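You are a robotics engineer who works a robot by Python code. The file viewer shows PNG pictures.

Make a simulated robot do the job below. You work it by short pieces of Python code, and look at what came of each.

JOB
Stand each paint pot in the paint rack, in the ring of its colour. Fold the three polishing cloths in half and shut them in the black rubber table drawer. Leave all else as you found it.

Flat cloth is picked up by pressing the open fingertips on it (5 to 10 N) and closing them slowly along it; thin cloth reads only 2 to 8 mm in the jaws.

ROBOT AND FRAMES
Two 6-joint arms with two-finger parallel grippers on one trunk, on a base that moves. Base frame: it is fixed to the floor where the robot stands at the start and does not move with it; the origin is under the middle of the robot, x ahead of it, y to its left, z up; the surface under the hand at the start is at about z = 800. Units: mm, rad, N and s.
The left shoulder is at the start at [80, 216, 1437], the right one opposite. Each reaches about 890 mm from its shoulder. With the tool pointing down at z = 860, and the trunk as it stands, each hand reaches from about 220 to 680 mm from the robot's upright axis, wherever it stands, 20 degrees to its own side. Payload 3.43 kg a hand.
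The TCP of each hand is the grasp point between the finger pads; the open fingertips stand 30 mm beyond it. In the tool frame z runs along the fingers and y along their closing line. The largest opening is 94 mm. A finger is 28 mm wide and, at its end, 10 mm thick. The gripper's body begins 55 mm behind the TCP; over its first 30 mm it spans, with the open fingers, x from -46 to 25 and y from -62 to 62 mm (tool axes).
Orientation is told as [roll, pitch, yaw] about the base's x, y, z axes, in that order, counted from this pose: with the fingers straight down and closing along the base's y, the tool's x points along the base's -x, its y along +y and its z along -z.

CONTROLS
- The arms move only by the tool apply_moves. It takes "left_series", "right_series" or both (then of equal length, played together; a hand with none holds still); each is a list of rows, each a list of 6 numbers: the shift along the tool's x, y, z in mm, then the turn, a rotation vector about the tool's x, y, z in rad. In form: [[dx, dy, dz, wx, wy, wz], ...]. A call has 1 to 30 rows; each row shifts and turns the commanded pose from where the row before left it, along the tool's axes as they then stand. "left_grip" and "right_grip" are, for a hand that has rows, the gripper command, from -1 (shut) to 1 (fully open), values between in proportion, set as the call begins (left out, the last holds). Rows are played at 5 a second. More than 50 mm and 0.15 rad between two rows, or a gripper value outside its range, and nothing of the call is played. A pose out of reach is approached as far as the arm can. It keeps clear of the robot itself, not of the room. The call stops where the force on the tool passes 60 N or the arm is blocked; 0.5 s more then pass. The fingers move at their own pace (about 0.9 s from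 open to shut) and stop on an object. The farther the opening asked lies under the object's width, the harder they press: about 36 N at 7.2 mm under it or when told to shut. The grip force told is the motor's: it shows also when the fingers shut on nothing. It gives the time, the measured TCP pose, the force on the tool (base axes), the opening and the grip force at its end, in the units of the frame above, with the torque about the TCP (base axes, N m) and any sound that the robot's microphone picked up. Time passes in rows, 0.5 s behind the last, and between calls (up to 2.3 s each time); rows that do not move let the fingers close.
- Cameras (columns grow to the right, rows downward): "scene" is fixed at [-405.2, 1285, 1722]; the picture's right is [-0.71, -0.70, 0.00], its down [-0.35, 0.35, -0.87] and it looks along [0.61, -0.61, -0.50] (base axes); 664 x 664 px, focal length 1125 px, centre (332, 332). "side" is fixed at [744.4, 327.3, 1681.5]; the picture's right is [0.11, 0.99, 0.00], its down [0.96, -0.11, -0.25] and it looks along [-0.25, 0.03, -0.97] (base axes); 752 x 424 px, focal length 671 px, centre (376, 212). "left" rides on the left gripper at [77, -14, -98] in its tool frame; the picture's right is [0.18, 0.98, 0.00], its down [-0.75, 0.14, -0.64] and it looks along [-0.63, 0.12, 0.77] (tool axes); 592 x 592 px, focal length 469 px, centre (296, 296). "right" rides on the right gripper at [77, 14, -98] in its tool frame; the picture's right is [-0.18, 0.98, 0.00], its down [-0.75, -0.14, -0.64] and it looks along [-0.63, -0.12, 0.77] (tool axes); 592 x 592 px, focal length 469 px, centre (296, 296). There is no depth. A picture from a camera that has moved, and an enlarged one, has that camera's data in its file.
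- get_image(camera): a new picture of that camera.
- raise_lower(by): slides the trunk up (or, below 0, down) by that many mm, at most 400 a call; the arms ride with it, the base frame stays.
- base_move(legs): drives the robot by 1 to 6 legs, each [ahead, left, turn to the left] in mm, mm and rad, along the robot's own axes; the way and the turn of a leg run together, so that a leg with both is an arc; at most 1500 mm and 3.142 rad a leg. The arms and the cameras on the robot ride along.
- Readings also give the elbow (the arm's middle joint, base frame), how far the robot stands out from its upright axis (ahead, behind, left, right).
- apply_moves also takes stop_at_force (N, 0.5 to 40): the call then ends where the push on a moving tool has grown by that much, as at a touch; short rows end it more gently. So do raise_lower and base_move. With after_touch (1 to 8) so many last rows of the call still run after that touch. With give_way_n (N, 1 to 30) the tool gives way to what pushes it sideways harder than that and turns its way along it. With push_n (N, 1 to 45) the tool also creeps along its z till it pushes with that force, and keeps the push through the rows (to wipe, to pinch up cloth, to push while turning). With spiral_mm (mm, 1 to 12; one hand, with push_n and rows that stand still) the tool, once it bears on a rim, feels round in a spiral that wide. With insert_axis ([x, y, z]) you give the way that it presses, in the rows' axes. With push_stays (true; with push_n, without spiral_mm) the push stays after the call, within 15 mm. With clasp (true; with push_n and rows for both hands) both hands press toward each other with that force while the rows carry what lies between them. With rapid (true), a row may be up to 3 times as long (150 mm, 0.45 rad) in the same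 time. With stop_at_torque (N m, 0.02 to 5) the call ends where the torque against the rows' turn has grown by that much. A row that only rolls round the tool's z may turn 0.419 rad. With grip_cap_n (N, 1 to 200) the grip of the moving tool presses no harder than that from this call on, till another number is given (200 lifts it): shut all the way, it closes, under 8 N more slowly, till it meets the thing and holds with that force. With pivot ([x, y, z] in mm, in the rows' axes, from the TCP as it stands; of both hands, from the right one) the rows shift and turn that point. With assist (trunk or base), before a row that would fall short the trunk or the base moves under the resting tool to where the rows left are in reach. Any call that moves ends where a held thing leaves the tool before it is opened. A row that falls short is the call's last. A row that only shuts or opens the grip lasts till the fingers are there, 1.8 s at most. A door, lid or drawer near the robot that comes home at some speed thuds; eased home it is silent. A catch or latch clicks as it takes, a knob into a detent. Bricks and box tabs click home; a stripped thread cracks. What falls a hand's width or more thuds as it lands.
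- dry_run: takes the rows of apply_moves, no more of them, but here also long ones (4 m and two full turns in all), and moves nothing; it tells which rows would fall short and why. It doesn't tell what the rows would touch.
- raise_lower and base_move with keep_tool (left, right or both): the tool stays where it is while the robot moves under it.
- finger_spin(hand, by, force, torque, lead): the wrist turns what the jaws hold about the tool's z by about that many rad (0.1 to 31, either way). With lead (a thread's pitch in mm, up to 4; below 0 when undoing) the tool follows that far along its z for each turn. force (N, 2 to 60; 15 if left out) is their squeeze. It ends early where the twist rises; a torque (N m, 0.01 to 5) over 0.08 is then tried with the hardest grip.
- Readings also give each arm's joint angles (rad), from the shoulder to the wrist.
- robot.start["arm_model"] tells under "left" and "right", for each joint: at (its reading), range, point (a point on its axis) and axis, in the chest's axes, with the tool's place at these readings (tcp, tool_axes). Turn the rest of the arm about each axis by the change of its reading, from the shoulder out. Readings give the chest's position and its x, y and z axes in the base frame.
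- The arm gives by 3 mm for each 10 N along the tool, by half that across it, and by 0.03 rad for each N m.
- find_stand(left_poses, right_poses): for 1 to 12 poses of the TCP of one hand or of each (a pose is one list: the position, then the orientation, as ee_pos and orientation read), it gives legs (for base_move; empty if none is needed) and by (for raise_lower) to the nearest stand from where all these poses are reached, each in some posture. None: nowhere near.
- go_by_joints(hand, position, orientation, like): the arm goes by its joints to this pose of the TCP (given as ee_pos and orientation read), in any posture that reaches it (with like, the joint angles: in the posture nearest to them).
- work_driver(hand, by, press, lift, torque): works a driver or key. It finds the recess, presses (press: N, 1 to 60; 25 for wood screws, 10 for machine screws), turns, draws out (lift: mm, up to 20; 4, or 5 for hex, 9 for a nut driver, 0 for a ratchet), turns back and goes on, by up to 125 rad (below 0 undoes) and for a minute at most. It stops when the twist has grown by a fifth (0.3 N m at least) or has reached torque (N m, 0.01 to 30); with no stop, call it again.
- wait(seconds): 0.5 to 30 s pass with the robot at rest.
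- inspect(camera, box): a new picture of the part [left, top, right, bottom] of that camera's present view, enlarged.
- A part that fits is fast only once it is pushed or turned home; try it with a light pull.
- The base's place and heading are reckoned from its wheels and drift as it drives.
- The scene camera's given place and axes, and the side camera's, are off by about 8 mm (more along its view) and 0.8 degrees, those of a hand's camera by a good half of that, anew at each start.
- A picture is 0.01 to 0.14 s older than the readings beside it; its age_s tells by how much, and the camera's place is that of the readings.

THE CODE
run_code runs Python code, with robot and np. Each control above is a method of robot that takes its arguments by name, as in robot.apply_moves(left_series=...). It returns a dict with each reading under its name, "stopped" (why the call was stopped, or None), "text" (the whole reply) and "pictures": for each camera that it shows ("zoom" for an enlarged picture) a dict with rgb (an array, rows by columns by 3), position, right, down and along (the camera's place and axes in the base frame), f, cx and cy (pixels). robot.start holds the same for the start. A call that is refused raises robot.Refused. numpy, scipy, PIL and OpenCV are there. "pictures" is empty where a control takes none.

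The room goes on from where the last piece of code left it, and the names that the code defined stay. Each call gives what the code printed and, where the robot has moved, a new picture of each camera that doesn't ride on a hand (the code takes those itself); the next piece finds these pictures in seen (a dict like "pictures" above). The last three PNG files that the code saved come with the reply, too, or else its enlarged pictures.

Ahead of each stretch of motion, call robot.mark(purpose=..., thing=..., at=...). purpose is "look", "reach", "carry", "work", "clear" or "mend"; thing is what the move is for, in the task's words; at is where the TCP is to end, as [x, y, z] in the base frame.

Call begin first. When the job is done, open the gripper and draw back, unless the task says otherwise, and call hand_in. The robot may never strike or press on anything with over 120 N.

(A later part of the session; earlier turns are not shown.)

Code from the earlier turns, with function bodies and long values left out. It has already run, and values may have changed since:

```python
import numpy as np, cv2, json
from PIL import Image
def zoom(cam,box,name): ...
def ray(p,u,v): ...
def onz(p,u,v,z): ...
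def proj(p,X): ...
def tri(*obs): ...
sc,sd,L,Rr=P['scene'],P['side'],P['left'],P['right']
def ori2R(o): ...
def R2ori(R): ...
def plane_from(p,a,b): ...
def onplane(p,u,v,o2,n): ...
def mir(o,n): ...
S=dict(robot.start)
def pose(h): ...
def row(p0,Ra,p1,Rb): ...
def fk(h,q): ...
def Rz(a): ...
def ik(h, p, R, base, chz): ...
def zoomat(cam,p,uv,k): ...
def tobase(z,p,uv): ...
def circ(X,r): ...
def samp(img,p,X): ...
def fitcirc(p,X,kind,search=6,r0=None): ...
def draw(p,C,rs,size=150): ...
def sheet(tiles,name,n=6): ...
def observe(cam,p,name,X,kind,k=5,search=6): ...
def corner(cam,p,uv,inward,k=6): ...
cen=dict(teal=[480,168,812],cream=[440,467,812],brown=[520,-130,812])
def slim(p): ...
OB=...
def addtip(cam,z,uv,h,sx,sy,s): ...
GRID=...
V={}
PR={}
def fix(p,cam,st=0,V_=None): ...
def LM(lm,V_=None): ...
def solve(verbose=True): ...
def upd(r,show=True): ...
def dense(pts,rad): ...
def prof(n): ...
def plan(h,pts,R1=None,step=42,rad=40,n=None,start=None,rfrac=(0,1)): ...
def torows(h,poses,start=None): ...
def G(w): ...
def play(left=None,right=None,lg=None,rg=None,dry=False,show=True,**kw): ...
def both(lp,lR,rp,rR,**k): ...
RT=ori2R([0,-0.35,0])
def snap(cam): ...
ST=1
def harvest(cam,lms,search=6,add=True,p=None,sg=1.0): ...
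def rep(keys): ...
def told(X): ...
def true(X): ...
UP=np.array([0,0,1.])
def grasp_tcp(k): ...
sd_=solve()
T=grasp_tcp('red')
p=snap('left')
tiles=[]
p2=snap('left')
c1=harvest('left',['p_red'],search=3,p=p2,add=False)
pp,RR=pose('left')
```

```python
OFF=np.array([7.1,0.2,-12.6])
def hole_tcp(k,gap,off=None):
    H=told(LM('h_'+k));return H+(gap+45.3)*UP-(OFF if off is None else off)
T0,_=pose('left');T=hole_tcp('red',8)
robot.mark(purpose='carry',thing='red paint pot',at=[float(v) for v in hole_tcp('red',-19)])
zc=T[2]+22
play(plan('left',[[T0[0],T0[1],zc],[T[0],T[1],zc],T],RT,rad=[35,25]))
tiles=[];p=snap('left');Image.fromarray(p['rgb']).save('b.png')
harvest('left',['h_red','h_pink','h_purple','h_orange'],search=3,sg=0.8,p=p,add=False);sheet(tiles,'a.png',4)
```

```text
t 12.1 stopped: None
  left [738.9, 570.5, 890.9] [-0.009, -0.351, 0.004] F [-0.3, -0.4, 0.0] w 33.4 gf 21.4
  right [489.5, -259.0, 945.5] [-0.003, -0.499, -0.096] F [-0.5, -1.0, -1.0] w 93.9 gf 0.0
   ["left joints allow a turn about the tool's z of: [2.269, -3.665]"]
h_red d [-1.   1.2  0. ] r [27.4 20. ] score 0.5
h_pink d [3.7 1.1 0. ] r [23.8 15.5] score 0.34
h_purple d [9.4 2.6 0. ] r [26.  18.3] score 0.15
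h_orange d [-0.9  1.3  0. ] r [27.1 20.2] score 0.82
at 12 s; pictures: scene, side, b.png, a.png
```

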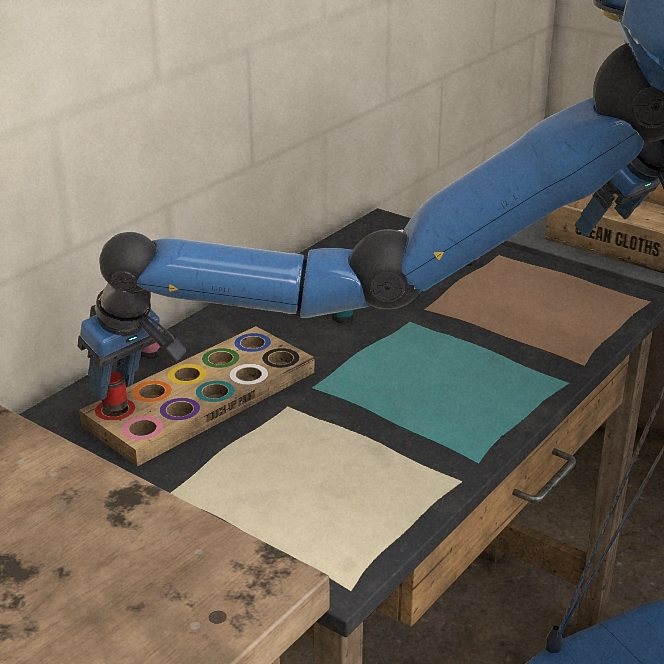

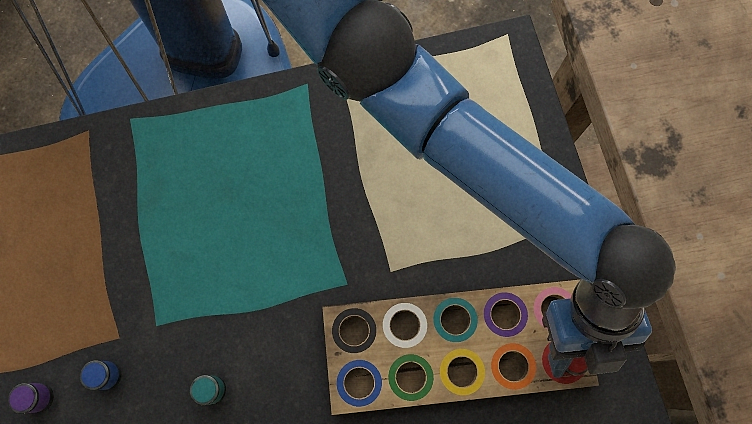

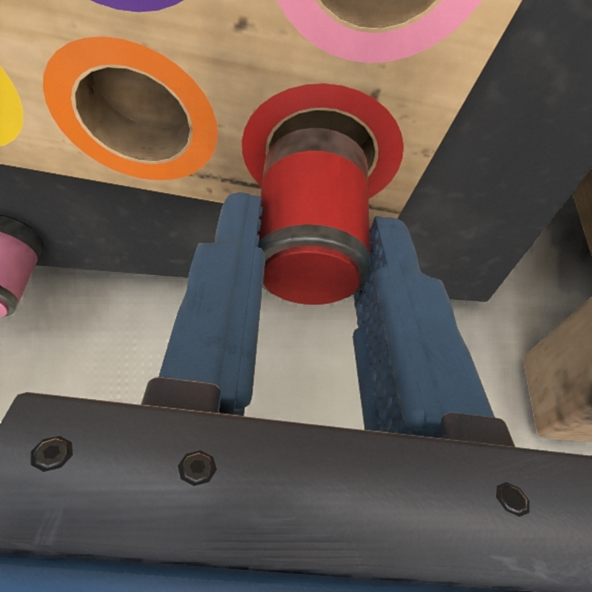

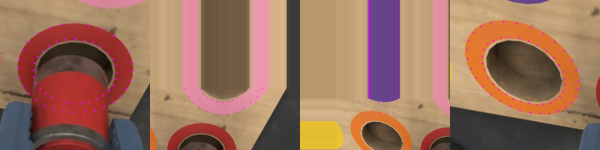

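```python
tiles=[]
o=harvest('left',['h_red','h_orange'],search=3,sg=0.8,p=p,add=False)
pf=fix(p,'left',ST)
for lm in o: OB.append(dict(cam='left',p=slim(p),st=ST,lm=lm,uv=proj(pf,o[lm]),s=0.8))
Hred=told(o['h_red'])
Rg=ori2R([0.005,-0.353,0.0]);BOT=Rg.T@(OFF-45.3*UP)
def insert(H,BOT,depth=22):
    pp,RR=pose('left');bot=pp+RR@BOT;d=H-bot;print('bottom',bot,'ring',H,'corr',d)
    a=pp+[d[0],d[1],d[2]+4]
    rows=[(a,RR)]+[(a-UP*(4+depth)*f,RR) for f in (0.2,0.4,0.6,0.8,0.9,1.0)]
    r=play(rows,stop_at_force=7)
    pp,RR=pose('left');dz=H[2]-(pp+RR@BOT)[2];print('depth',round(dz,1));return dz
insert(Hred,BOT)
p=snap('left');Image.fromarray(p['rgb']).save('b.png')
```

```text
h_red d [-1.   1.2  0. ] r [27.4 20. ] score 0.5
h_orange d [-0.9  1.3  0. ] r [27.1 20.2] score 0.82
bottom [745.9 569.9 833. ] ring [744.9 571.3 827.5] corr [-1.   1.4 -5.4]
t 14.4 stopped: stopped in row 7 (left hand): the force on the tool changed by as much as was asked; the commanded pose now lies on the row's line, as far along as the tool got
  left [738.0, 571.6, 868.2] [-0.004, -0.352, 0.002] F [1.8, 1.1, 2.9] w 33.4 gf 20.6
  right [489.1, -259.0, 945.6] [-0.003, -0.499, -0.096] F [-0.8, -1.0, -1.3] w 93.9 gf 0.0
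   ["left joints allow a turn about the tool's z of: [2.269, -3.665]", "stopped in row 7 (left hand): the force on the tool changed by as much as was asked; the commanded pose now lies on the row's line, as far along as the tool got"]
depth 17.3
at 14 s; pictures: scene, side, b.png
```

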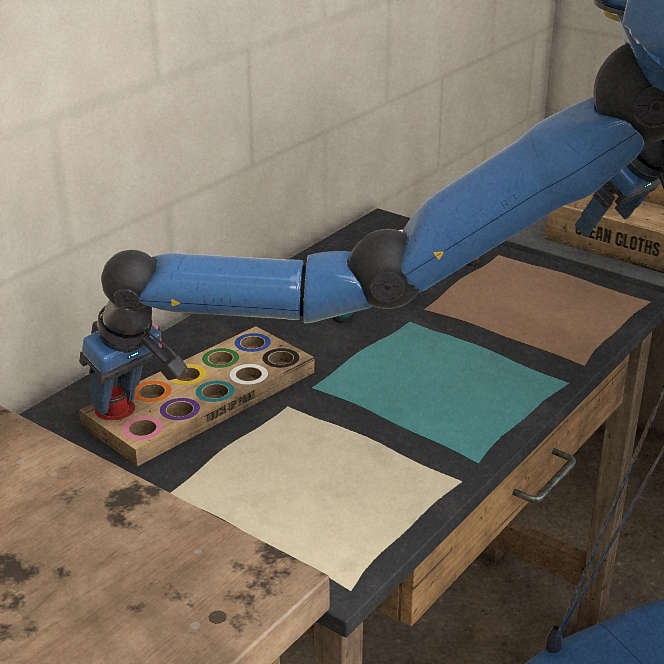

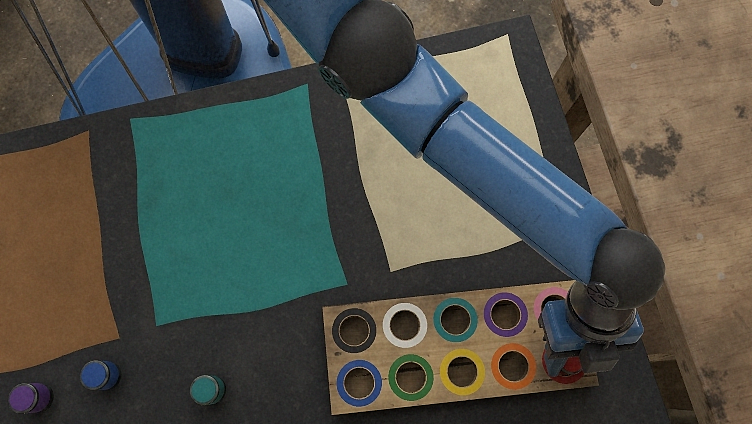

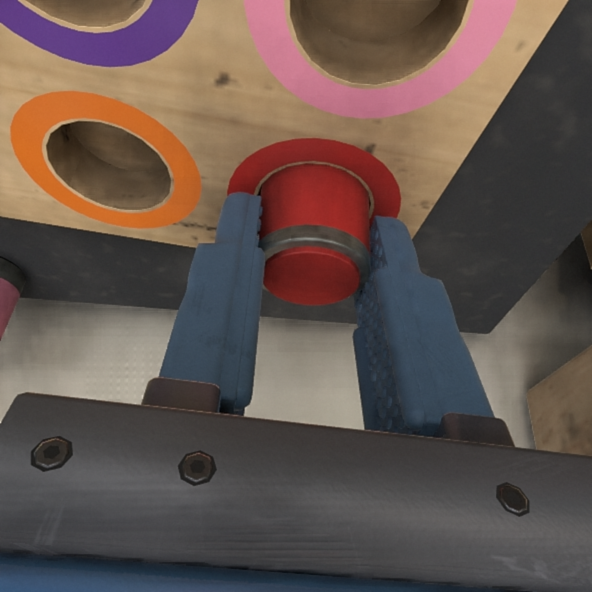

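```python
done=['red']
def release_reach(k,R=None):
    R=RT if R is None else R
    p0,Ra=pose('left');T=told(LM('p_'+k))-5.2*UP-19*R[:,2]
    robot.mark(purpose='reach',thing=k+' paint pot',at=[float(v) for v in T])
    zt=912
    ps=[(p0,Ra)]*2+plan('left',[[p0[0],p0[1],zt],[T[0],T[1],zt],T],R,rad=[22,28])
    txt=play(ps,dry=True)
    if 'every row' not in txt: print(txt);return False
    r=play(ps,lg=54,show=False)
    print('reach',k,r['stopped'],r['left_ee_pos'],'aim',T,r['left_ft_force']);return r['stopped'] is None
def grip(k):
    global BOTk,tiles
    p=snap('left');o=harvest('left',['p_'+k],search=4.5,p=p,add=False);C=told(o['p_'+k])
    pp,RR=pose('left');lid=RR.T@(C-pp);print('lid in tool',lid)
    r=play([(pp,RR)],lg=29,show=False);print('grip',r['left_grip_width'],r['left_finger_force'],r['left_ft_force'])
    p2,R2=pose('left');lid=R2.T@(C-p2);lid[1]=0.2;BOTk=lid+R2.T@(-45.3*UP)
    tiles.append(cv2.resize(snap('left')['rgb'][60:360,160:460],(150,150)))
    return 32<r['left_grip_width']<36
def segd(P_,a,b_):
    a=np.array(a[:2]);b_=np.array(b_[:2]);P_=np.array(P_[:2]);t_=np.clip((P_-a)@(b_-a)/((b_-a)@(b_-a)),0,1);return np.linalg.norm(a+t_*(b_-a)-P_)
def carry(k):
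    p0,Ra=pose('left');H=told(LM('h_'+k));T=H+9*UP-Ra@BOTk
    zb=850
    for j in GRID:
        if j==k: continue
        X=LM('h_'+j) if j in done else LM('p_'+j)
        if segd(told(X),p0+Ra@BOTk,H)<62: zb=max(zb,(855.5 if j in done else 845.6)+17)
    zc=zb-(Ra@BOTk)[2]
    robot.mark(purpose='carry',thing=k+' paint pot',at=[float(v) for v in T-26*UP])
    ps=plan('left',[[p0[0],p0[1],zc],[T[0],T[1],zc],T],Ra,rad=[28,20])
    txt=play(ps,dry=True)
    if 'every row' not in txt: print(txt);return False
    r=play(ps,show=False);print('carry',k,zb,r['stopped'],r['left_ee_pos'],r['left_grip_width']);return r['stopped'] is None
def seat(k):
    p=snap('left');pf=fix(p,'left',ST)
    tiles.append(cv2.resize(p['rgb'][20:320,160:460],(150,150)))
    o=harvest('left',['h_'+k],search=3,p=p,add=False);C=o['h_'+k]
    if np.linalg.norm(C-LM('h_'+k))>3: print('ring fit far off');return False
    OB.append(dict(cam='left',p=slim(p),st=ST,lm='h_'+k,uv=proj(pf,C),s=1.0))
    H=told(C);pp,RR=pose('left');bot=pp+RR@BOTk;d=H-bot
    a=pp+[d[0],d[1],d[2]+3]
    r=play([(a,RR)]+[(a-UP*23*f,RR) for f in (0.2,0.4,0.6,0.8,0.9,1.0)],stop_at_force=7,show=False)
    pp,RR=pose('left');dz=H[2]-(pp+RR@BOTk)[2];print('corr',d,'depth',round(dz,1),'F',r['left_ft_force'],r['stopped'] and r['stopped'][:18])
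    tiles.append(cv2.resize(snap('left')['rgb'][60:360,160:460],(150,150)))
    if dz>15: done.append(k)
    return dz>15
sd_=solve();rep(['cam_left','st1','rack'])
tiles=[]
ok=release_reach('yellow') and grip('yellow')
print(ok);sheet(tiles,'a.png',2)
```

```text
rms 0.28736612758796337
cam_left [-4.469 -4.982 -0.285  0.005 -0.003 -0.001] +- [0.41  0.501 1.081 0.002 0.002 0.002]
st1 [-1.573  0.041  0.001] +- [1.053 1.46  0.002]
rack [710.676 444.378  -0.003  64.067 826.982] +- [1.031 0.698 0.002 0.081 0.842]
reach yellow None [793.3, 161.7, 857.3] aim [793.5 162.6 857.7] [-0.2, 0.1, -0.3]
p_yellow d [1.  0.5 0. ] r [14.] score 0.63
lid in tool [-3.1  1.5 14.1]
grip 33.4 20.6 [-0.5, 0.3, -0.5]
True
at 20 s; pictures: scene, side, a.png
```

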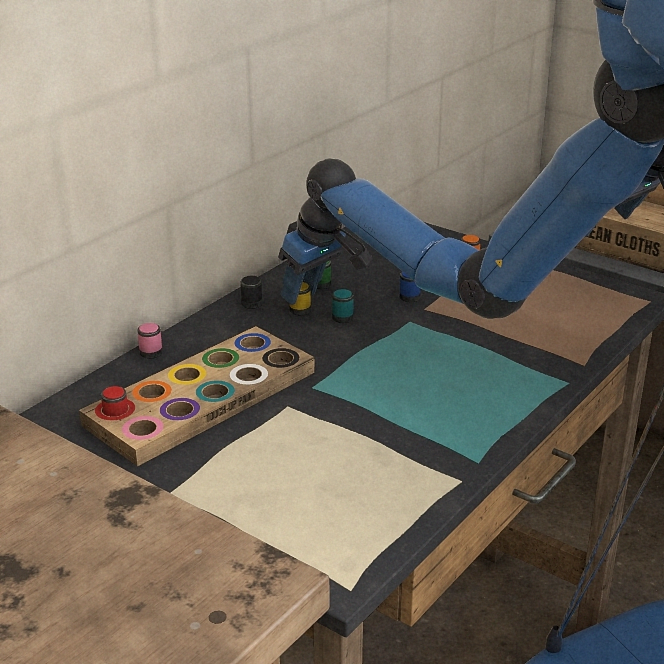

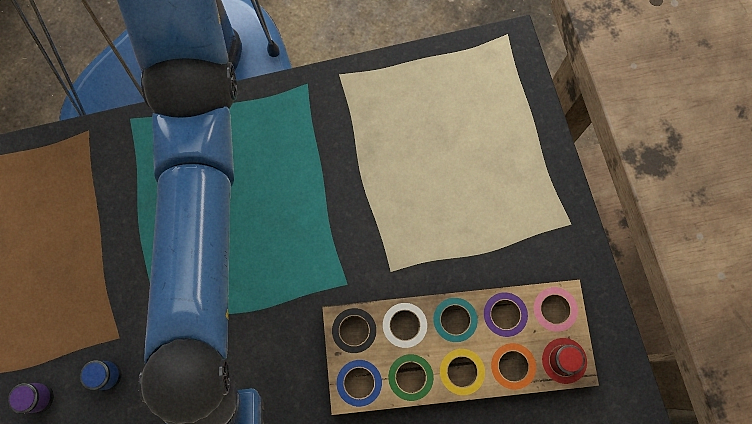

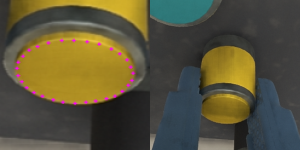

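```python
tiles=[]
ok=carry('yellow') and seat('yellow') and release_reach('orange') and grip('orange')
print(ok);sheet(tiles,'a.png',5)
```

```text
carry yellow 850 None [737.6, 443.9, 893.6] 33.4
h_yellow d [0.1 0.1 0. ] r [27.4 20.3] score 0.41
corr [-0.6 -0.7 -8.9] depth 17.8 F [0.7, 1.9, 2.5] None
reach orange None [704.9, -179.0, 854.9] aim [ 707.  -178.7  857.7] [-0.2, 1.2, 0.5]
p_orange d [0.4 1.  0. ] r [14.1] score 0.62
lid in tool [-5.1  1.4 12.3]
grip 33.8 20.7 [1.0, 0.5, 1.1]
True
at 30 s; pictures: scene, side, a.png
```

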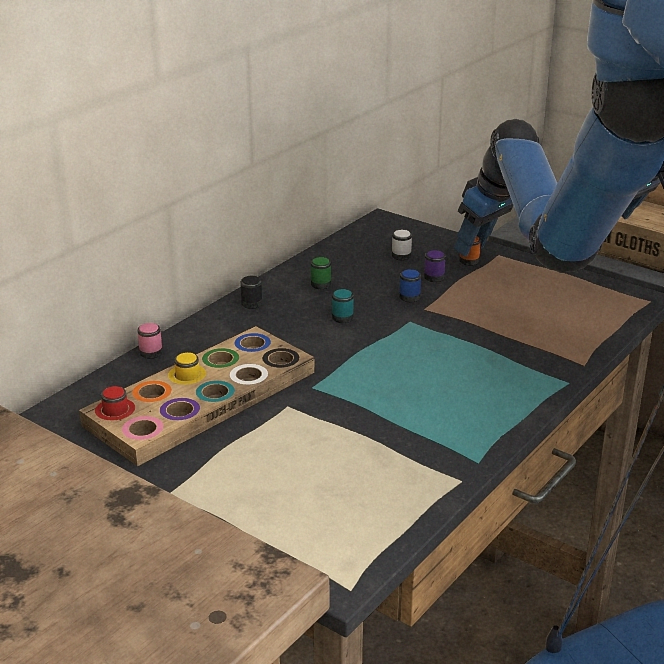

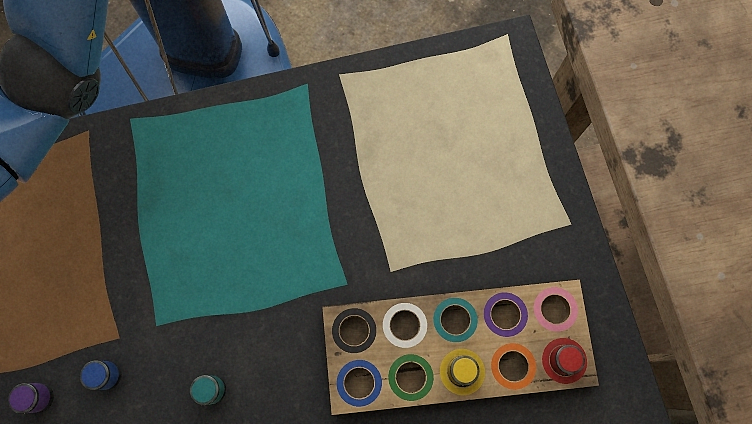

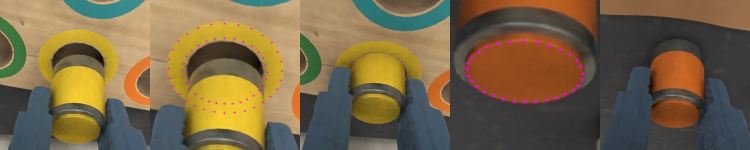

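```python
LAG={'left':np.zeros(3),'right':np.zeros(3)}
def play(left=None,right=None,lg=None,rg=None,dry=False,show=True,lag=False,**kw):
    a={}
    if left is not None and right is not None:
        n=max(len(left),len(right));left=left+[left[-1]]*(n-len(left));right=right+[right[-1]]*(n-len(right))
    for h,ps in(('left',left),('right',right)):
        if ps is not None:
            pp,RR=pose(h);a[h+'_series']=torows(h,ps,start=(pp+(LAG[h] if lag else 0),RR))
    if dry: return robot.dry_run(**a)['text']
    if lg is not None: a['left_grip']=G(lg)
    if rg is not None: a['right_grip']=G(rg)
    r=upd(robot.apply_moves(**a,**kw),show)
    for h,ps in(('left',left),('right',right)):
        if ps is not None: LAG[h]=np.zeros(3) if r['stopped'] else np.array(ps[-1][0])-pose(h)[0]
    return r
def release_reach(k,R=None):
    R=RT if R is None else R
    p0,Ra=pose('left');T=told(LM('p_'+k))-5.2*UP-19*R[:,2]
    robot.mark(purpose='reach',thing=k+' paint pot',at=[float(v) for v in T])
    zt=912
    ps=[(p0,Ra)]*2+plan('left',[[p0[0],p0[1],zt],[T[0],T[1],zt],T],R,rad=[22,28])
    txt=play(ps,dry=True,lag=True)
    if 'every row' not in txt: print(txt);return False
    r=play(ps,lg=54,show=False,lag=True)
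    print('reach',k,r['stopped'],r['left_ee_pos'],'aim',T,r['left_ft_force']);return r['stopped'] is None
tiles=[]
ok=carry('orange') and seat('orange') and release_reach('blue') and grip('blue') and carry('blue') and seat('blue')
print(ok);sheet(tiles,'a.png',5)
```

```text
carry orange 872.5 None [735.9, 506.8, 890.2] 33.8
h_orange d [ 0.3 -0.   0. ] r [27.5 20.1] score 0.46
corr [ 0.8  0.3 -7.8] depth 17.7 F [-0.1, 0.3, 3.0] None
reach blue None [693.8, -1.8, 859.2] aim [693.4  -1.4 857.7] [-0.3, 0.9, 0.9]
p_blue d [0.8 0.7 0. ] r [14.2] score 0.53
lid in tool [-1.7  1.1 15.6]
grip 33.8 21.0 [0.1, -0.7, 0.2]
carry blue 862.6 None [736.9, 314.9, 894.4] 33.8
h_blue d [0.1 0.  0. ] r [27.1 20.3] score 0.49
corr [ 1.  -0.  -8.2] depth 17.6 F [0.3, 0.4, 3.0] None
True
at 46 s; pictures: scene, side, a.png
```

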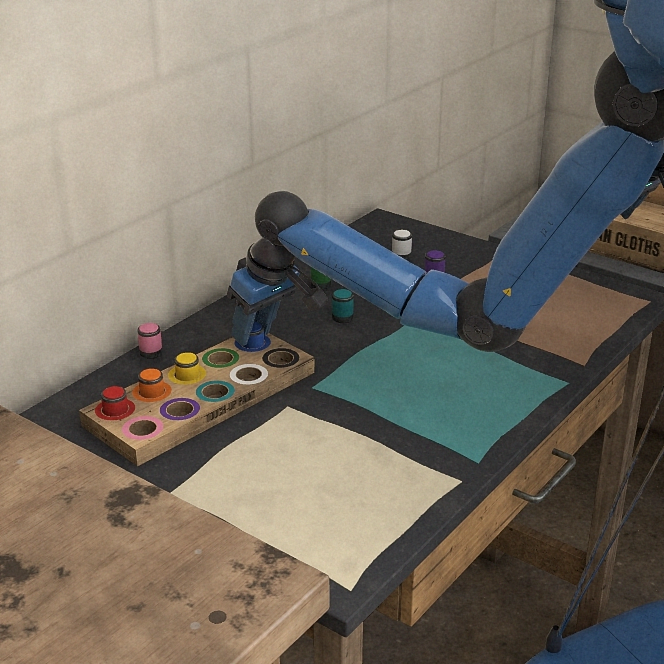

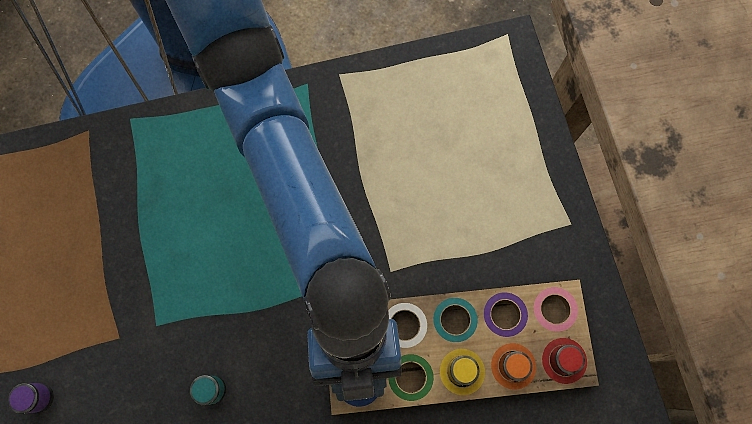

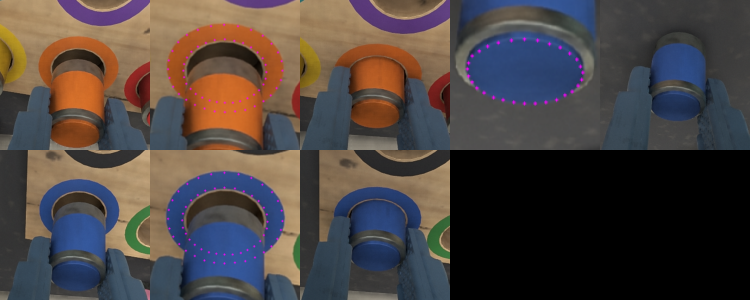

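```python
tiles=[]
ok=release_reach('green') and grip('green') and carry('green') and seat('green') and release_reach('purple') and grip('purple') and carry('purple') and seat('purple')
print(ok);sheet(tiles,'a.png',5)
scf=fix(sc,'scene');sdf=fix(sd,'side')
for uv in [(378,208),(18,414),(346,624),(660,315)]: print(onz(scf,*uv,800))
for uv in [(531,15),(60,121),(668,423)]: print(onz(sdf,*uv,800))
```

```text
reach green None [834.2, 71.7, 857.5] aim [833.9  71.6 857.7] [0.6, 0.6, 0.8]
p_green d [1.1 0.4 0. ] r [14.3] score 0.54
lid in tool [-2.7  0.4 14.2]
grip 33.4 21.5 [0.1, 0.5, 1.0]
carry green 872.5 stopped in row 7 (left hand): the held thing left the tool; the commanded pose is now the measured one [782.4, 239.9, 931.4] 27.7
False
[ 988.  -233.3  800. ]
[866.1 656.1 800. ]
[245.3 620.7 800. ]
[ 364.8 -244.6  800. ]
[250.  618.9 800. ]
[344.7 -63.  800. ]
[832.5 695.9 800. ]
at 52 s; pictures: scene, side, a.png
```

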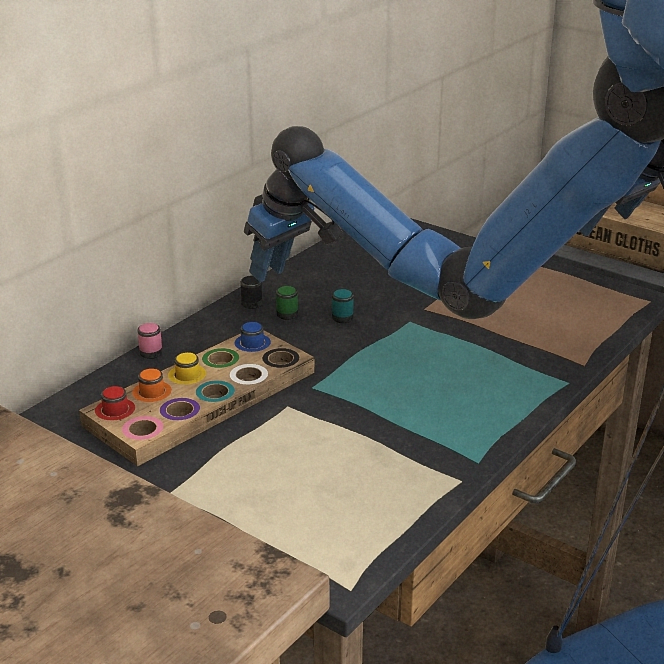

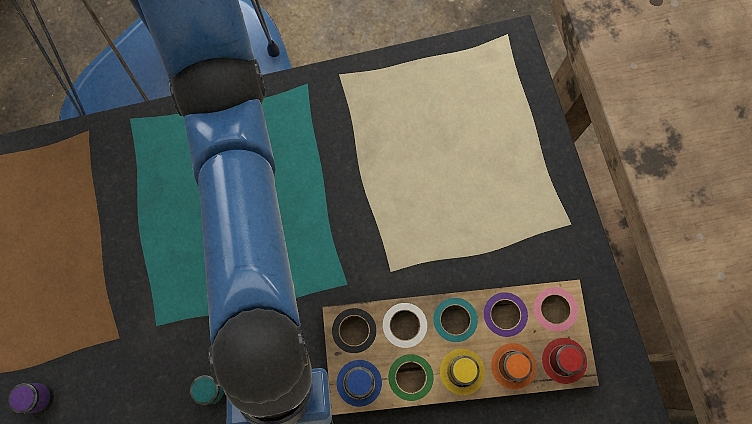

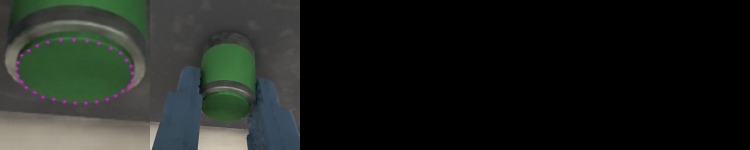

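```python
print(S['text'])
p=snap('left');Image.fromarray(p['rgb']).save('b.png')
z=zoom('scene',[230,240,370,340],'a.png')
s2=snap('scene');zz=zoomat('scene',s2,(287,300),6);zf=fix(zz,'scene')
X=onz(fix(s2,'scene'),287,290.5,V['zp'][0]);tiles=[]
C,rs,s=fitcirc(zf,X,'lid',6);print(C,rs,s);tiles.append(draw(zf,C,rs,300));sheet(tiles,'c.png',1)
```

```text
time: 51.8
left_ee_pos: [782.4, 239.9, 931.4]
left_orientation: [-0.01, -0.347, 0.01]
left_ft_force: [0.3, 1.3, -0.7]
left_ft_torque: [-0.07, -0.04, -0.02]
left_grip_width: 27.7
left_finger_force: 0.0
left_joint angles: [0.449, 0.48, 0.0, 1.58, 0.056, -1.717, -0.117]
left_elbow: [418.0, 198.0, 1008.0]
right_ee_pos: [489.1, -258.1, 946.0]
right_orientation: [-0.003, -0.501, -0.094]
right_ft_force: [-1.0, -0.6, -1.6]
right_ft_torque: [-0.08, -0.41, 0.2]
right_grip_width: 93.9
right_finger_force: 0.0
right_joint angles: [-0.281, -0.005, 0.0, 2.276, -0.037, -1.772, 0.054]
right_elbow: [125.0, -242.0, 950.0]
left joints allow a turn about the tool's z of: [2.793, -2.967]
trunk travel left (down, up): [-644.0, 196.0]
robot x, y, heading: [82.1, -12.5, -0.306]
stands out: [620.0, 410.0, 500.0, 360.0]
chest position: [78.5, -10.4, 1312.1]
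chest axes: [[0.9533, -0.3019, 0.0004], [0.3019, 0.9533, -0.0009], [-0.0001, 0.001, 1.0]]
stopped in row 7 (left hand): the held thing left the tool; the commanded pose is now the measured one
a.png (664, 664, 3) {'position': array([-405.2, 1285. , 1722. ]), 'right': array([-0.7, -0.7,  0. ]), 'down': array([-0.4,  0.4, -0.9]), 'along': array([ 0.6, -0.6, -0.5]), 'f': 5333.8, 'cx': 483.8, 'cy': 531.2, 'age_s': 0.1}
[803.5 186.2 845.1] [14.4] 0.7417823476566865
at 52 s; pictures: b.png, a.png, c.png
```

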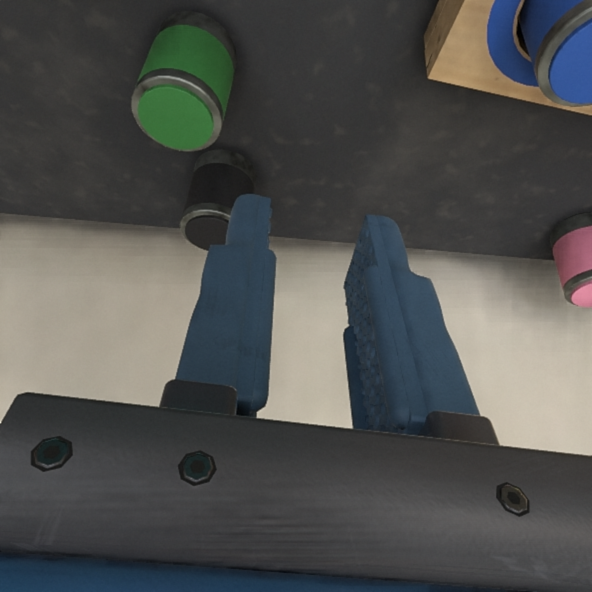

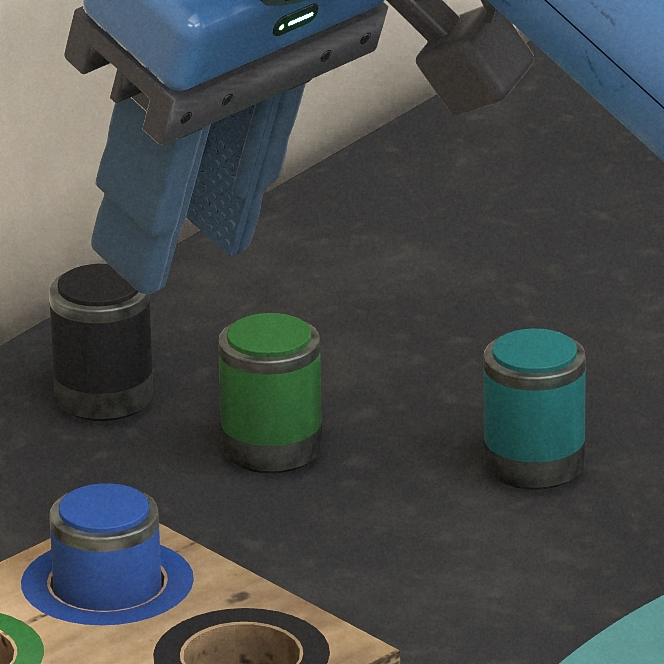

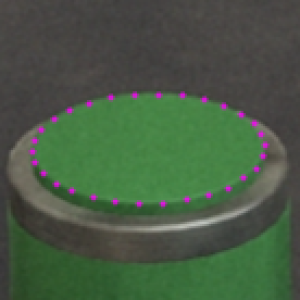

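```python
V['p_green0']=V['p_green'].copy()
for o in OB:
    if isinstance(o['lm'],str) and o['lm']=='p_green': o['lm']='p_green0'
V['p_green']=C[:2].copy();OB.append(dict(cam='scene',p=slim(s2),st=0,lm='p_green',uv=proj(fix(s2,'scene'),C),s=.5))
tiles=[];harvest('left',['p_green'],search=4,p=p,sg=.8);sd_=solve();print(V['p_green'])
GD=8.0
def release_reach(k,R=None):
    R=RT if R is None else R
    p0,Ra=pose('left');T=told(LM('p_'+k))-GD*UP-19*R[:,2]
    robot.mark(purpose='reach',thing=k+' paint pot',at=[float(v) for v in T])
    zt=912
    ps=[(p0,Ra)]*2+plan('left',[[p0[0],p0[1],zt],[T[0],T[1],zt],T],R,rad=[22,28])
    txt=play(ps,dry=True,lag=True)
    if 'every row' not in txt: print(txt);return False
    r=play(ps,lg=54,show=False,lag=True)
    print('reach',k,r['stopped'],r['left_ee_pos'],'aim',T,r['left_ft_force']);return r['stopped'] is None
def grip(k):
    global BOTk,tiles
    p=snap('left');o=harvest('left',['p_'+k],search=3,p=p,add=False);C=told(o['p_'+k])
    pp,RR=pose('left');lid=RR.T@(C-pp);print('lid in tool',lid)
    r=play([(pp,RR)],lg=22,show=False);print('grip',r['left_grip_width'],r['left_finger_force'],r['left_ft_force'])
    p2,R2=pose('left');lid=R2.T@(C-p2);lid[1]=0.2;BOTk=lid+R2.T@(-45.3*UP)
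    tiles.append(cv2.resize(snap('left')['rgb'][60:360,160:460],(150,150)))
    return 31<r['left_grip_width']<36
T=told(LM('p_green'))-GD*UP-19*RT[:,2]
robot.mark(purpose='mend',thing='green paint pot',at=[float(v) for v in T])
r=play(plan('left',[[T[0],T[1],922],T],RT,rad=25,step=24),lg=54)
ok=grip('green') and carry('green') and seat('green')
print(ok);sheet(tiles,'a.png',5)
```

```text
p_green d [0.  0.1 0. ] r [14.6] score 0.66
rms 0.2843189391849565
[803.5 186.3]
t 53.6 stopped: None
  left [799.1, 184.2, 854.9] [-0.002, -0.351, -0.002] F [0.7, -0.3, -0.4] w 53.6 gf 0.1
  right [489.3, -258.9, 945.7] [-0.003, -0.499, -0.096] F [-1.4, -0.7, -1.0] w 93.9 gf 0.1
   ["left joints allow a turn about the tool's z of: [2.967, -2.967]"]
p_green d [0.9 0.4 0. ] r [14.1] score 0.65
lid in tool [-3.3  1.4 11.7]
grip 33.4 36.4 [0.7, 0.1, 0.8]
carry green 872.5 None [737.4, 379.0, 891.5] 33.4
h_green d [-0.1  0.   0. ] r [27.2 20. ] score 0.48
corr [ 0.2  0.1 -9.9] depth 17.3 F [0.8, -0.2, 2.8] None
True
at 58 s; pictures: scene, side, a.png
```

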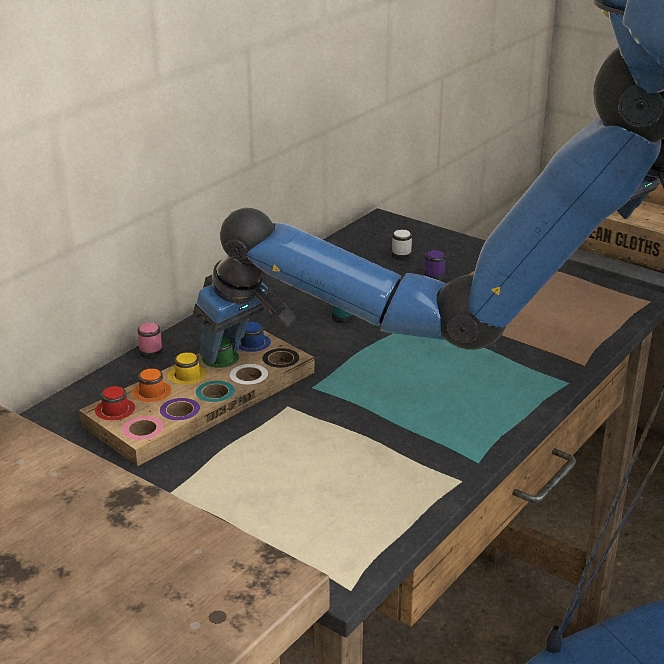

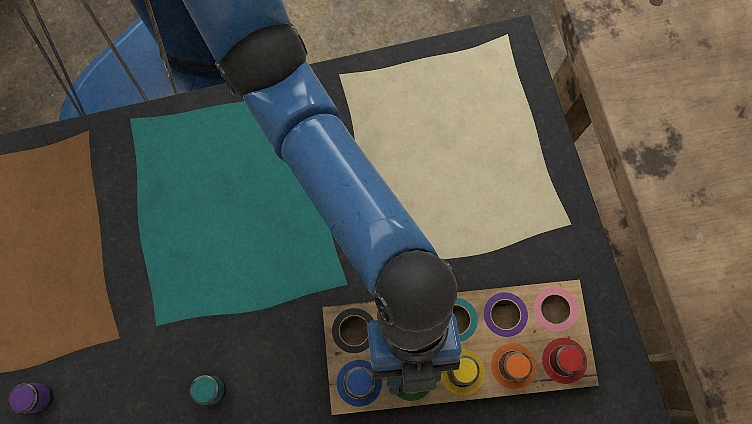

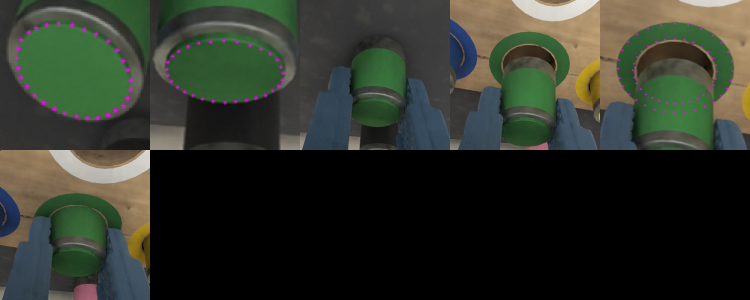

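```python
RT2=ori2R([0,-0.42,0])
tiles=[]
ok=release_reach('pink',RT2) and grip('pink') and carry('pink') and seat('pink') and release_reach('purple') and grip('purple') and carry('purple') and seat('purple')
print(ok);sheet(tiles,'a.png',5)
```

```text
reach pink None [859.1, 418.0, 854.1] aim [859.6 417.8 854.4] [0.8, 1.6, 0.4]
p_pink d [2.8 0.5 0. ] r [14.3] score 0.4
lid in tool [-6.5  0.3 12.7]
grip 33.4 35.9 [0.3, 1.3, 0.0]
carry pink 872.5 None [669.1, 570.6, 889.6] 33.4
h_pink d [0.5 0.2 0. ] r [28.  20.5] score 0.38
corr [ 2.   1.  -7.9] depth 17.3 F [1.9, 0.4, 3.5] None
reach purple None [714.4, -86.5, 858.0] aim [711.2 -86.6 854.9] [0.8, 0.1, 1.1]
p_purple d [1.1 0.8 0. ] r [14.3] score 0.55
lid in tool [ 0.3  0.7 13.6]
grip 33.4 35.7 [0.3, 0.1, -0.1]
carry purple 872.5 stopped in row 6 (left hand): the held thing left the tool; the commanded pose is now the measured one [708.1, 16.0, 930.1] 22.4
False
at 73 s; pictures: scene, side, a.png
```

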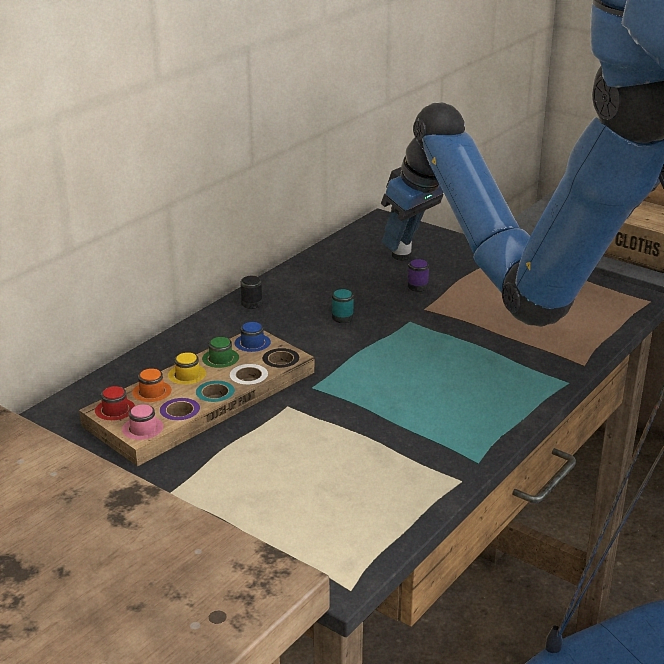

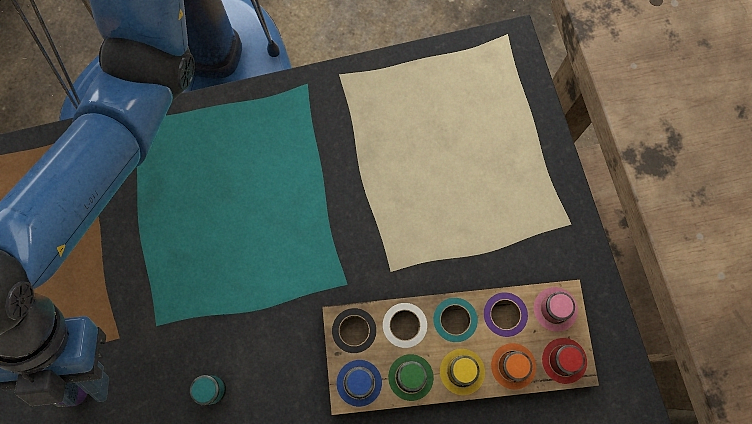

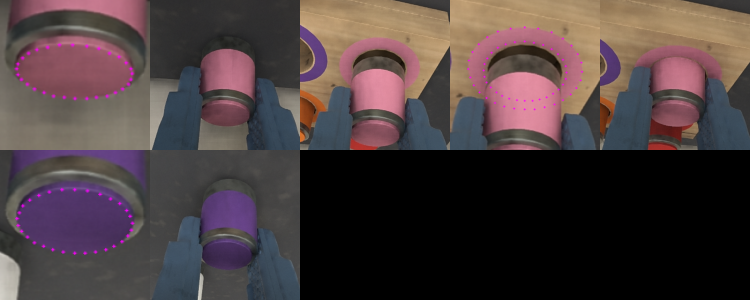

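```python
print([l for l in S['text'].split('\n') if l.startswith('left_') or 'sound' in l or 'thud' in l])
p=snap('left');Image.fromarray(p['rgb']).save('b.png')
def relocate(k,uv):
    global sd_
    s2=snap('scene');zf=fix(zoomat('scene',s2,uv,6),'scene')
    C,rs,s=fitcirc(zf,onz(fix(s2,'scene'),*uv,V['zp'][0]),'lid',6);print(C,rs,s);tiles.append(draw(zf,C,rs))
    old='p_'+k+str(len(V));V[old]=V['p_'+k].copy()
    for o in OB:
        if isinstance(o['lm'],str) and o['lm']=='p_'+k: o['lm']=old
    V['p_'+k]=C[:2].copy();OB.append(dict(cam='scene',p=slim(s2),st=0,lm='p_'+k,uv=proj(fix(s2,'scene'),C),s=.5))
tiles=[];relocate('purple',(418,263))
harvest('left',['p_purple','p_white'],search=4,p=p,sg=.8);sd_=solve();print(V['p_purple'],V['p_white']);sheet(tiles,'a.png',3)
z=zoom('scene',[370,170,470,300],'c.png')
```

```text
['left_ee_pos: [708.1, 16.0, 930.1]', 'left_orientation: [-0.007, -0.353, 0.005]', 'left_ft_force: [0.2, 0.8, -0.3]', 'left_ft_torque: [-0.24, 0.04, -0.08]', 'left_grip_width: 22.4', 'left_finger_force: 0.0', 'left_joint angles: [-0.045, 0.344, 0.0, 1.794, -0.117, -1.801, 0.311]', 'left_elbow: [367.0, 116.0, 984.0]']
[713.9 -39.1 845.1] [14.5] 0.728626174003987
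p_purple d [-0.4  0.4  0. ] r [14.6] score 0.75
p_white d [ 0.1 -0.3  0. ] r [14.3] score 0.75
rms 0.28588368238466416
[713.6 -38.7] [ 813.4 -107.9]
c.png (664, 664, 3) {'position': array([-405.2, 1285. , 1722. ]), 'right': array([-0.7, -0.7,  0. ]), 'down': array([-0.4,  0.4, -0.9]), 'along': array([ 0.6, -0.6, -0.5]), 'f': 5744.1, 'cx': -117.5, 'cy': 827.4, 'age_s': 0.073}
at 73 s; pictures: b.png, a.png, c.png
```

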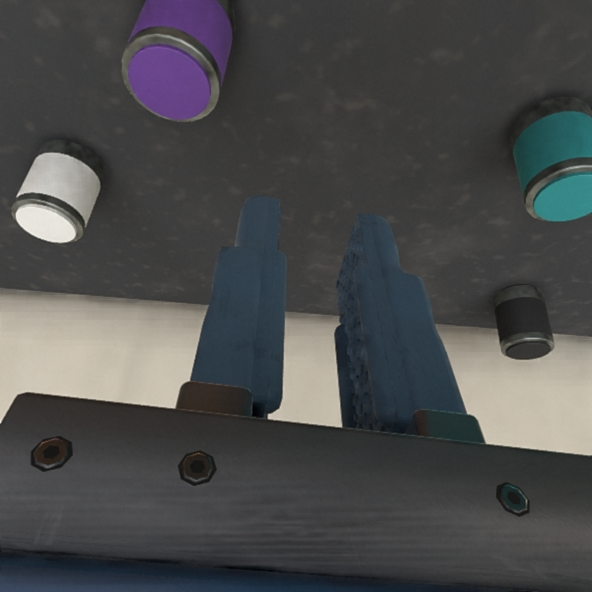

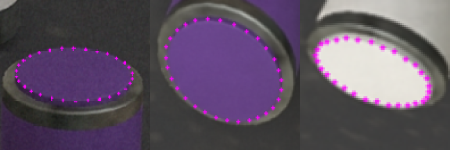

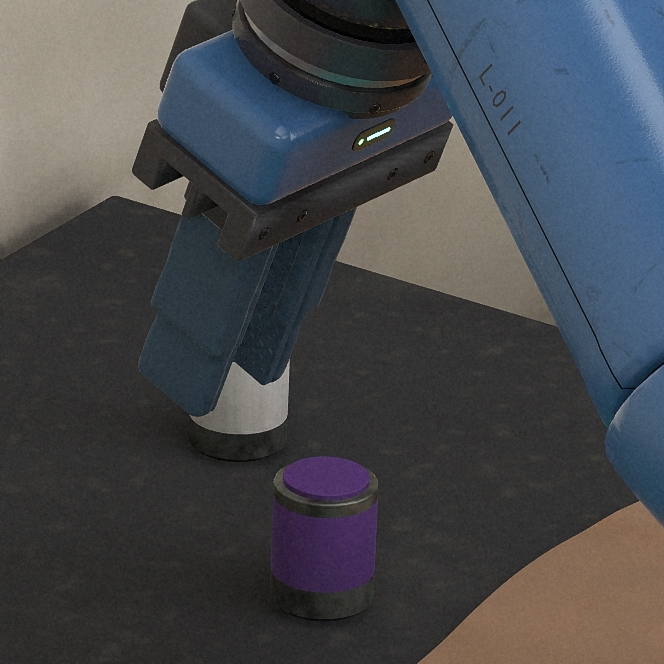

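```python
def carry_low(k,via):
    p0,Ra=pose('left');o=Ra@BOTk;b0=p0+o;H=told(LM('h_'+k))
    pts=[[b0[0],b0[1],815]]+[list(v) for v in via]+[[H[0],H[1],H[2]+14],H+8*UP]
    robot.mark(purpose='carry',thing=k+' paint pot',at=[float(v) for v in H-17*UP-o])
    ps=plan('left',[np.array(q)-o for q in pts],Ra,step=31,rad=[10]+[35]*len(via)+[6])
    txt=play(ps,dry=True)
    if 'every row' not in txt: print(txt);return False
    r=play(ps,show=False);print('carry',k,len(ps),r['stopped'],r['left_ee_pos'],r['left_grip_width']);return r['stopped'] is None
T=told(LM('p_purple'))-9*UP-19*RT[:,2]
robot.mark(purpose='mend',thing='purple paint pot',at=[float(v) for v in T])
r=play(plan('left',[[T[0],T[1],920],T],RT,rad=25,step=24),lg=54,show=False);print(r['left_ee_pos'],T)
tiles=[]
ok=grip('purple') and carry_low('purple',[(660,90,815),(660,170,818),(672,240,843)]) and seat('purple')
print(ok);sheet(tiles,'a.png',5)
```

```text
[708.4, -40.4, 854.7] [708.4 -39.7 854.1]
p_purple d [1.1 0.6 0. ] r [14.3] score 0.51
lid in tool [-4.   1.3 11.5]
grip 33.4 35.9 [0.2, 1.3, 0.0]
carry purple 21 None [675.3, 507.9, 892.9] 33.1
h_purple d [-0.1 -0.   0. ] r [27.4 20. ] score 0.47
corr [ -1.5  -0.8 -11. ] depth 11.2 F [-0.9, 0.6, 1.1] stopped in row 7 (
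False
at 82 s; pictures: scene, side, a.png
```

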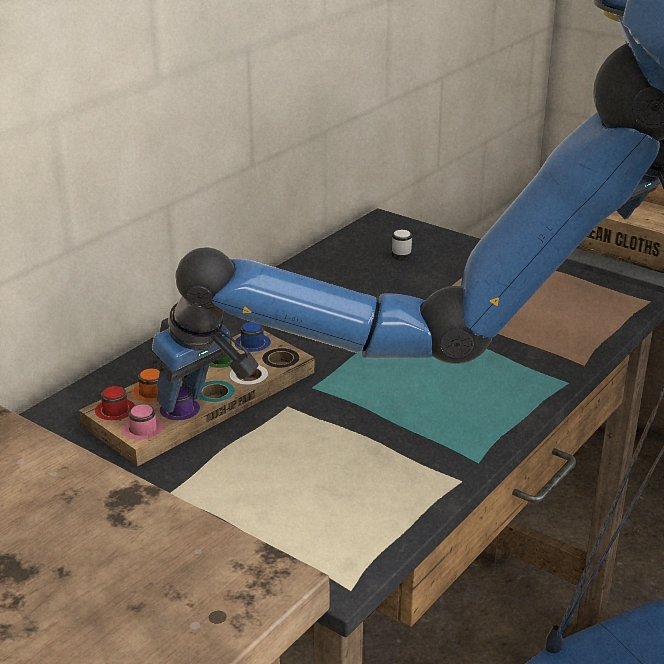

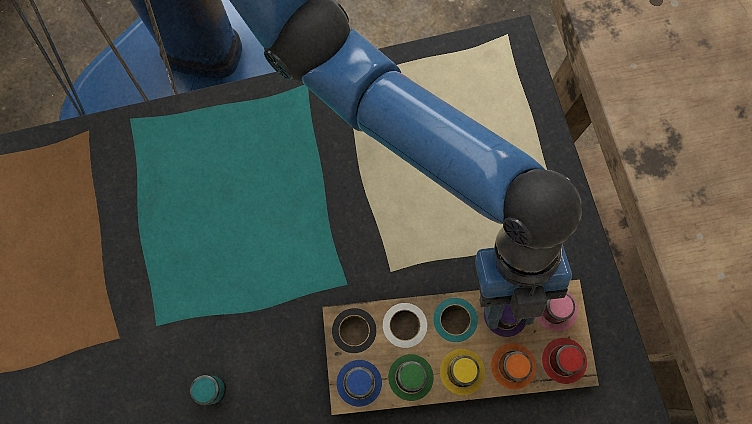

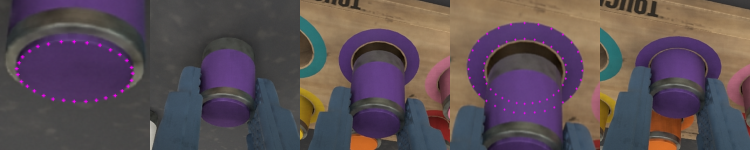

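```python
print(S['stopped'])
p=snap('left');pf=fix(p,'left',ST);Image.fromarray(p['rgb']).save('b.png');tiles=[]
def lidheight(pf,k):
    H=LM('h_'+k);C,rs,s=fitcirc(pf,[H[0],H[1],855.2],'lid',6,r0=[14.3]);tiles.append(draw(pf,C,rs))
    o=pf['position'];d=C-o;t_=((H-o)[:2]@d[:2])/(d[:2]@d[:2]);return o+t_*d,rs,s
print(lidheight(pf,'purple'),LM('h_purple'))
s2=snap('scene')
for k in ('purple','pink','red'):
    zf=fix(zoomat('scene',s2,proj(fix(s2,'scene'),LM('h_'+k)+20*UP),6),'scene');print(k,lidheight(zf,k))
sheet(tiles,'a.png',4)
```

```text
stopped in row 7 (left hand): the force on the tool changed by as much as was asked; the commanded pose now lies on the row's line, as far along as the tool got
(array([678.8, 508.3, 855. ]), array([13.9]), np.float64(0.46542133776277084)) [678.8 508.5 827.2]
purple (array([678. , 507.4, 853. ]), array([14.3]), np.float64(0.19490797872837484))
pink (array([678.3, 571.6, 855. ]), array([14.6]), np.float64(0.7157576186016241))
red (array([742.7, 572. , 855. ]), array([14.4]), np.float64(0.8212387809337516))
at 82 s; pictures: b.png, a.png
```

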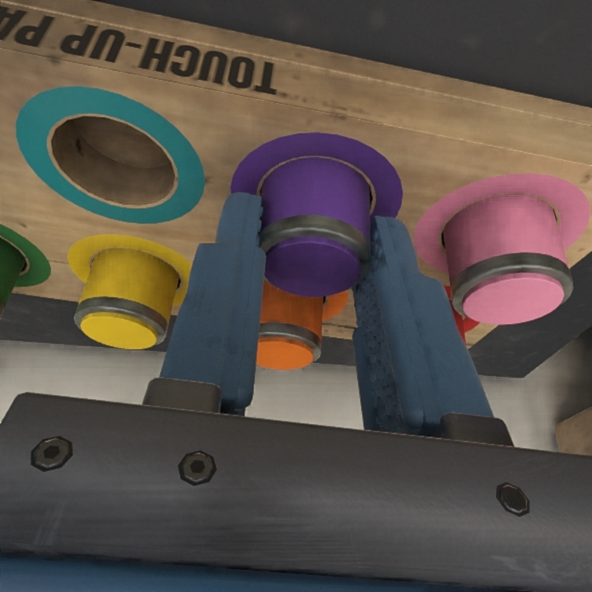

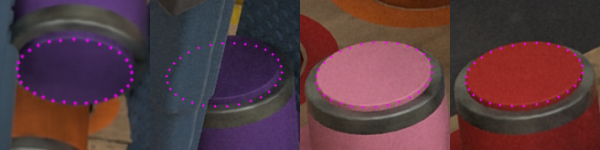

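```python
done.append('purple');GD=9.0
def carry_low(k,via):
    p0,Ra=pose('left');o=Ra@BOTk;b0=p0+o;H=told(LM('h_'+k))
    pts=[[b0[0],b0[1],817]]+[list(v) for v in via]+[[H[0],H[1],H[2]+19],H+12*UP]
    robot.mark(purpose='carry',thing=k+' paint pot',at=[float(v) for v in H-17*UP-o])
    ps=plan('left',[np.array(q)-o for q in pts],Ra,step=33,rad=[10]+[35]*len(via)+[6])
    txt=play(ps,dry=True)
    if 'every row' not in txt: print(txt);return False
    r=play(ps,show=False);print('carry',k,len(ps),r['stopped'],r['left_ee_pos'],r['left_grip_width']);return r['stopped'] is None
def seat(k):
    p=snap('left');pf=fix(p,'left',ST)
    tiles.append(cv2.resize(p['rgb'][20:320,160:460],(150,150)))
    o=harvest('left',['h_'+k],search=1.5,p=p,add=False);C=o['h_'+k]
    if np.linalg.norm(C-LM('h_'+k))>1.5: print('ring fit off; using rack model');C=LM('h_'+k)
    H=told(C);pp,RR=pose('left');bot=pp+RR@BOTk;d=H-bot
    a=pp+[d[0],d[1],d[2]+7]
    r=play([(a,RR)]+[(a-UP*27*f,RR) for f in (0.2,0.4,0.6,0.8,0.9,1.0)],stop_at_force=7,show=False)
    pp,RR=pose('left');dz=H[2]-(pp+RR@BOTk)[2];print('corr',d,'depth',round(dz,1),'F',r['left_ft_force'],r['stopped'] and r['stopped'][:18])
    p=snap('left');tiles.append(cv2.resize(p['rgb'][60:360,160:460],(150,150)))
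    lz=lidheight(fix(p,'left',ST),k)[0][2];print('lid z',round(lz,1))
    ok=dz>15 or (dz>8 and abs(lz-855)<2)
    if ok: done.append(k)
    return ok
tiles=[]
ok=release_reach('teal') and grip('teal') and carry_low('teal',[(705,185,820),(680,240,847)]) and seat('teal') and release_reach('white') and grip('white') and carry_low('white',[(715,165,819),(682,240,847)]) and seat('white')
print(ok);sheet(tiles,'a.png',6)
```

```text
reach teal None [724.6, 127.9, 854.0] aim [725.5 129.  854.1] [0.1, 0.9, 0.0]
p_teal d [0.7 0.7 0. ] r [14.3] score 0.52
lid in tool [-4.7  1.8 11. ]
grip 33.1 36.7 [-1.4, 0.5, 0.6]
carry teal 13 None [672.6, 444.1, 891.5] 33.1
h_teal d [-0.2 -0.1  0. ] r [27.4 20.1] score 0.46
corr [ -0.4  -0.7 -10. ] depth 17.3 F [0.3, 2.1, 2.0] None
lid z 854.9
reach white None [808.5, -109.6, 856.3] aim [ 808.1 -109.   854.1] [-1.0, 0.7, 0.6]
p_white d [0.3 0.6 0. ] r [14.1] score 0.66
lid in tool [-2.3  1.2 12.6]
grip 33.4 35.9 [-0.9, 0.2, 0.9]
carry white 18 None [671.9, 378.7, 894.1] 33.4
h_white d [-0.8  0.   0. ] r [27.7 19.7] score 0.43
corr [  1.3   0.7 -10.8] depth 17.4 F [-0.1, 0.2, 3.0] None
lid z 855.5
True
at 103 s; pictures: scene, side, a.png
```

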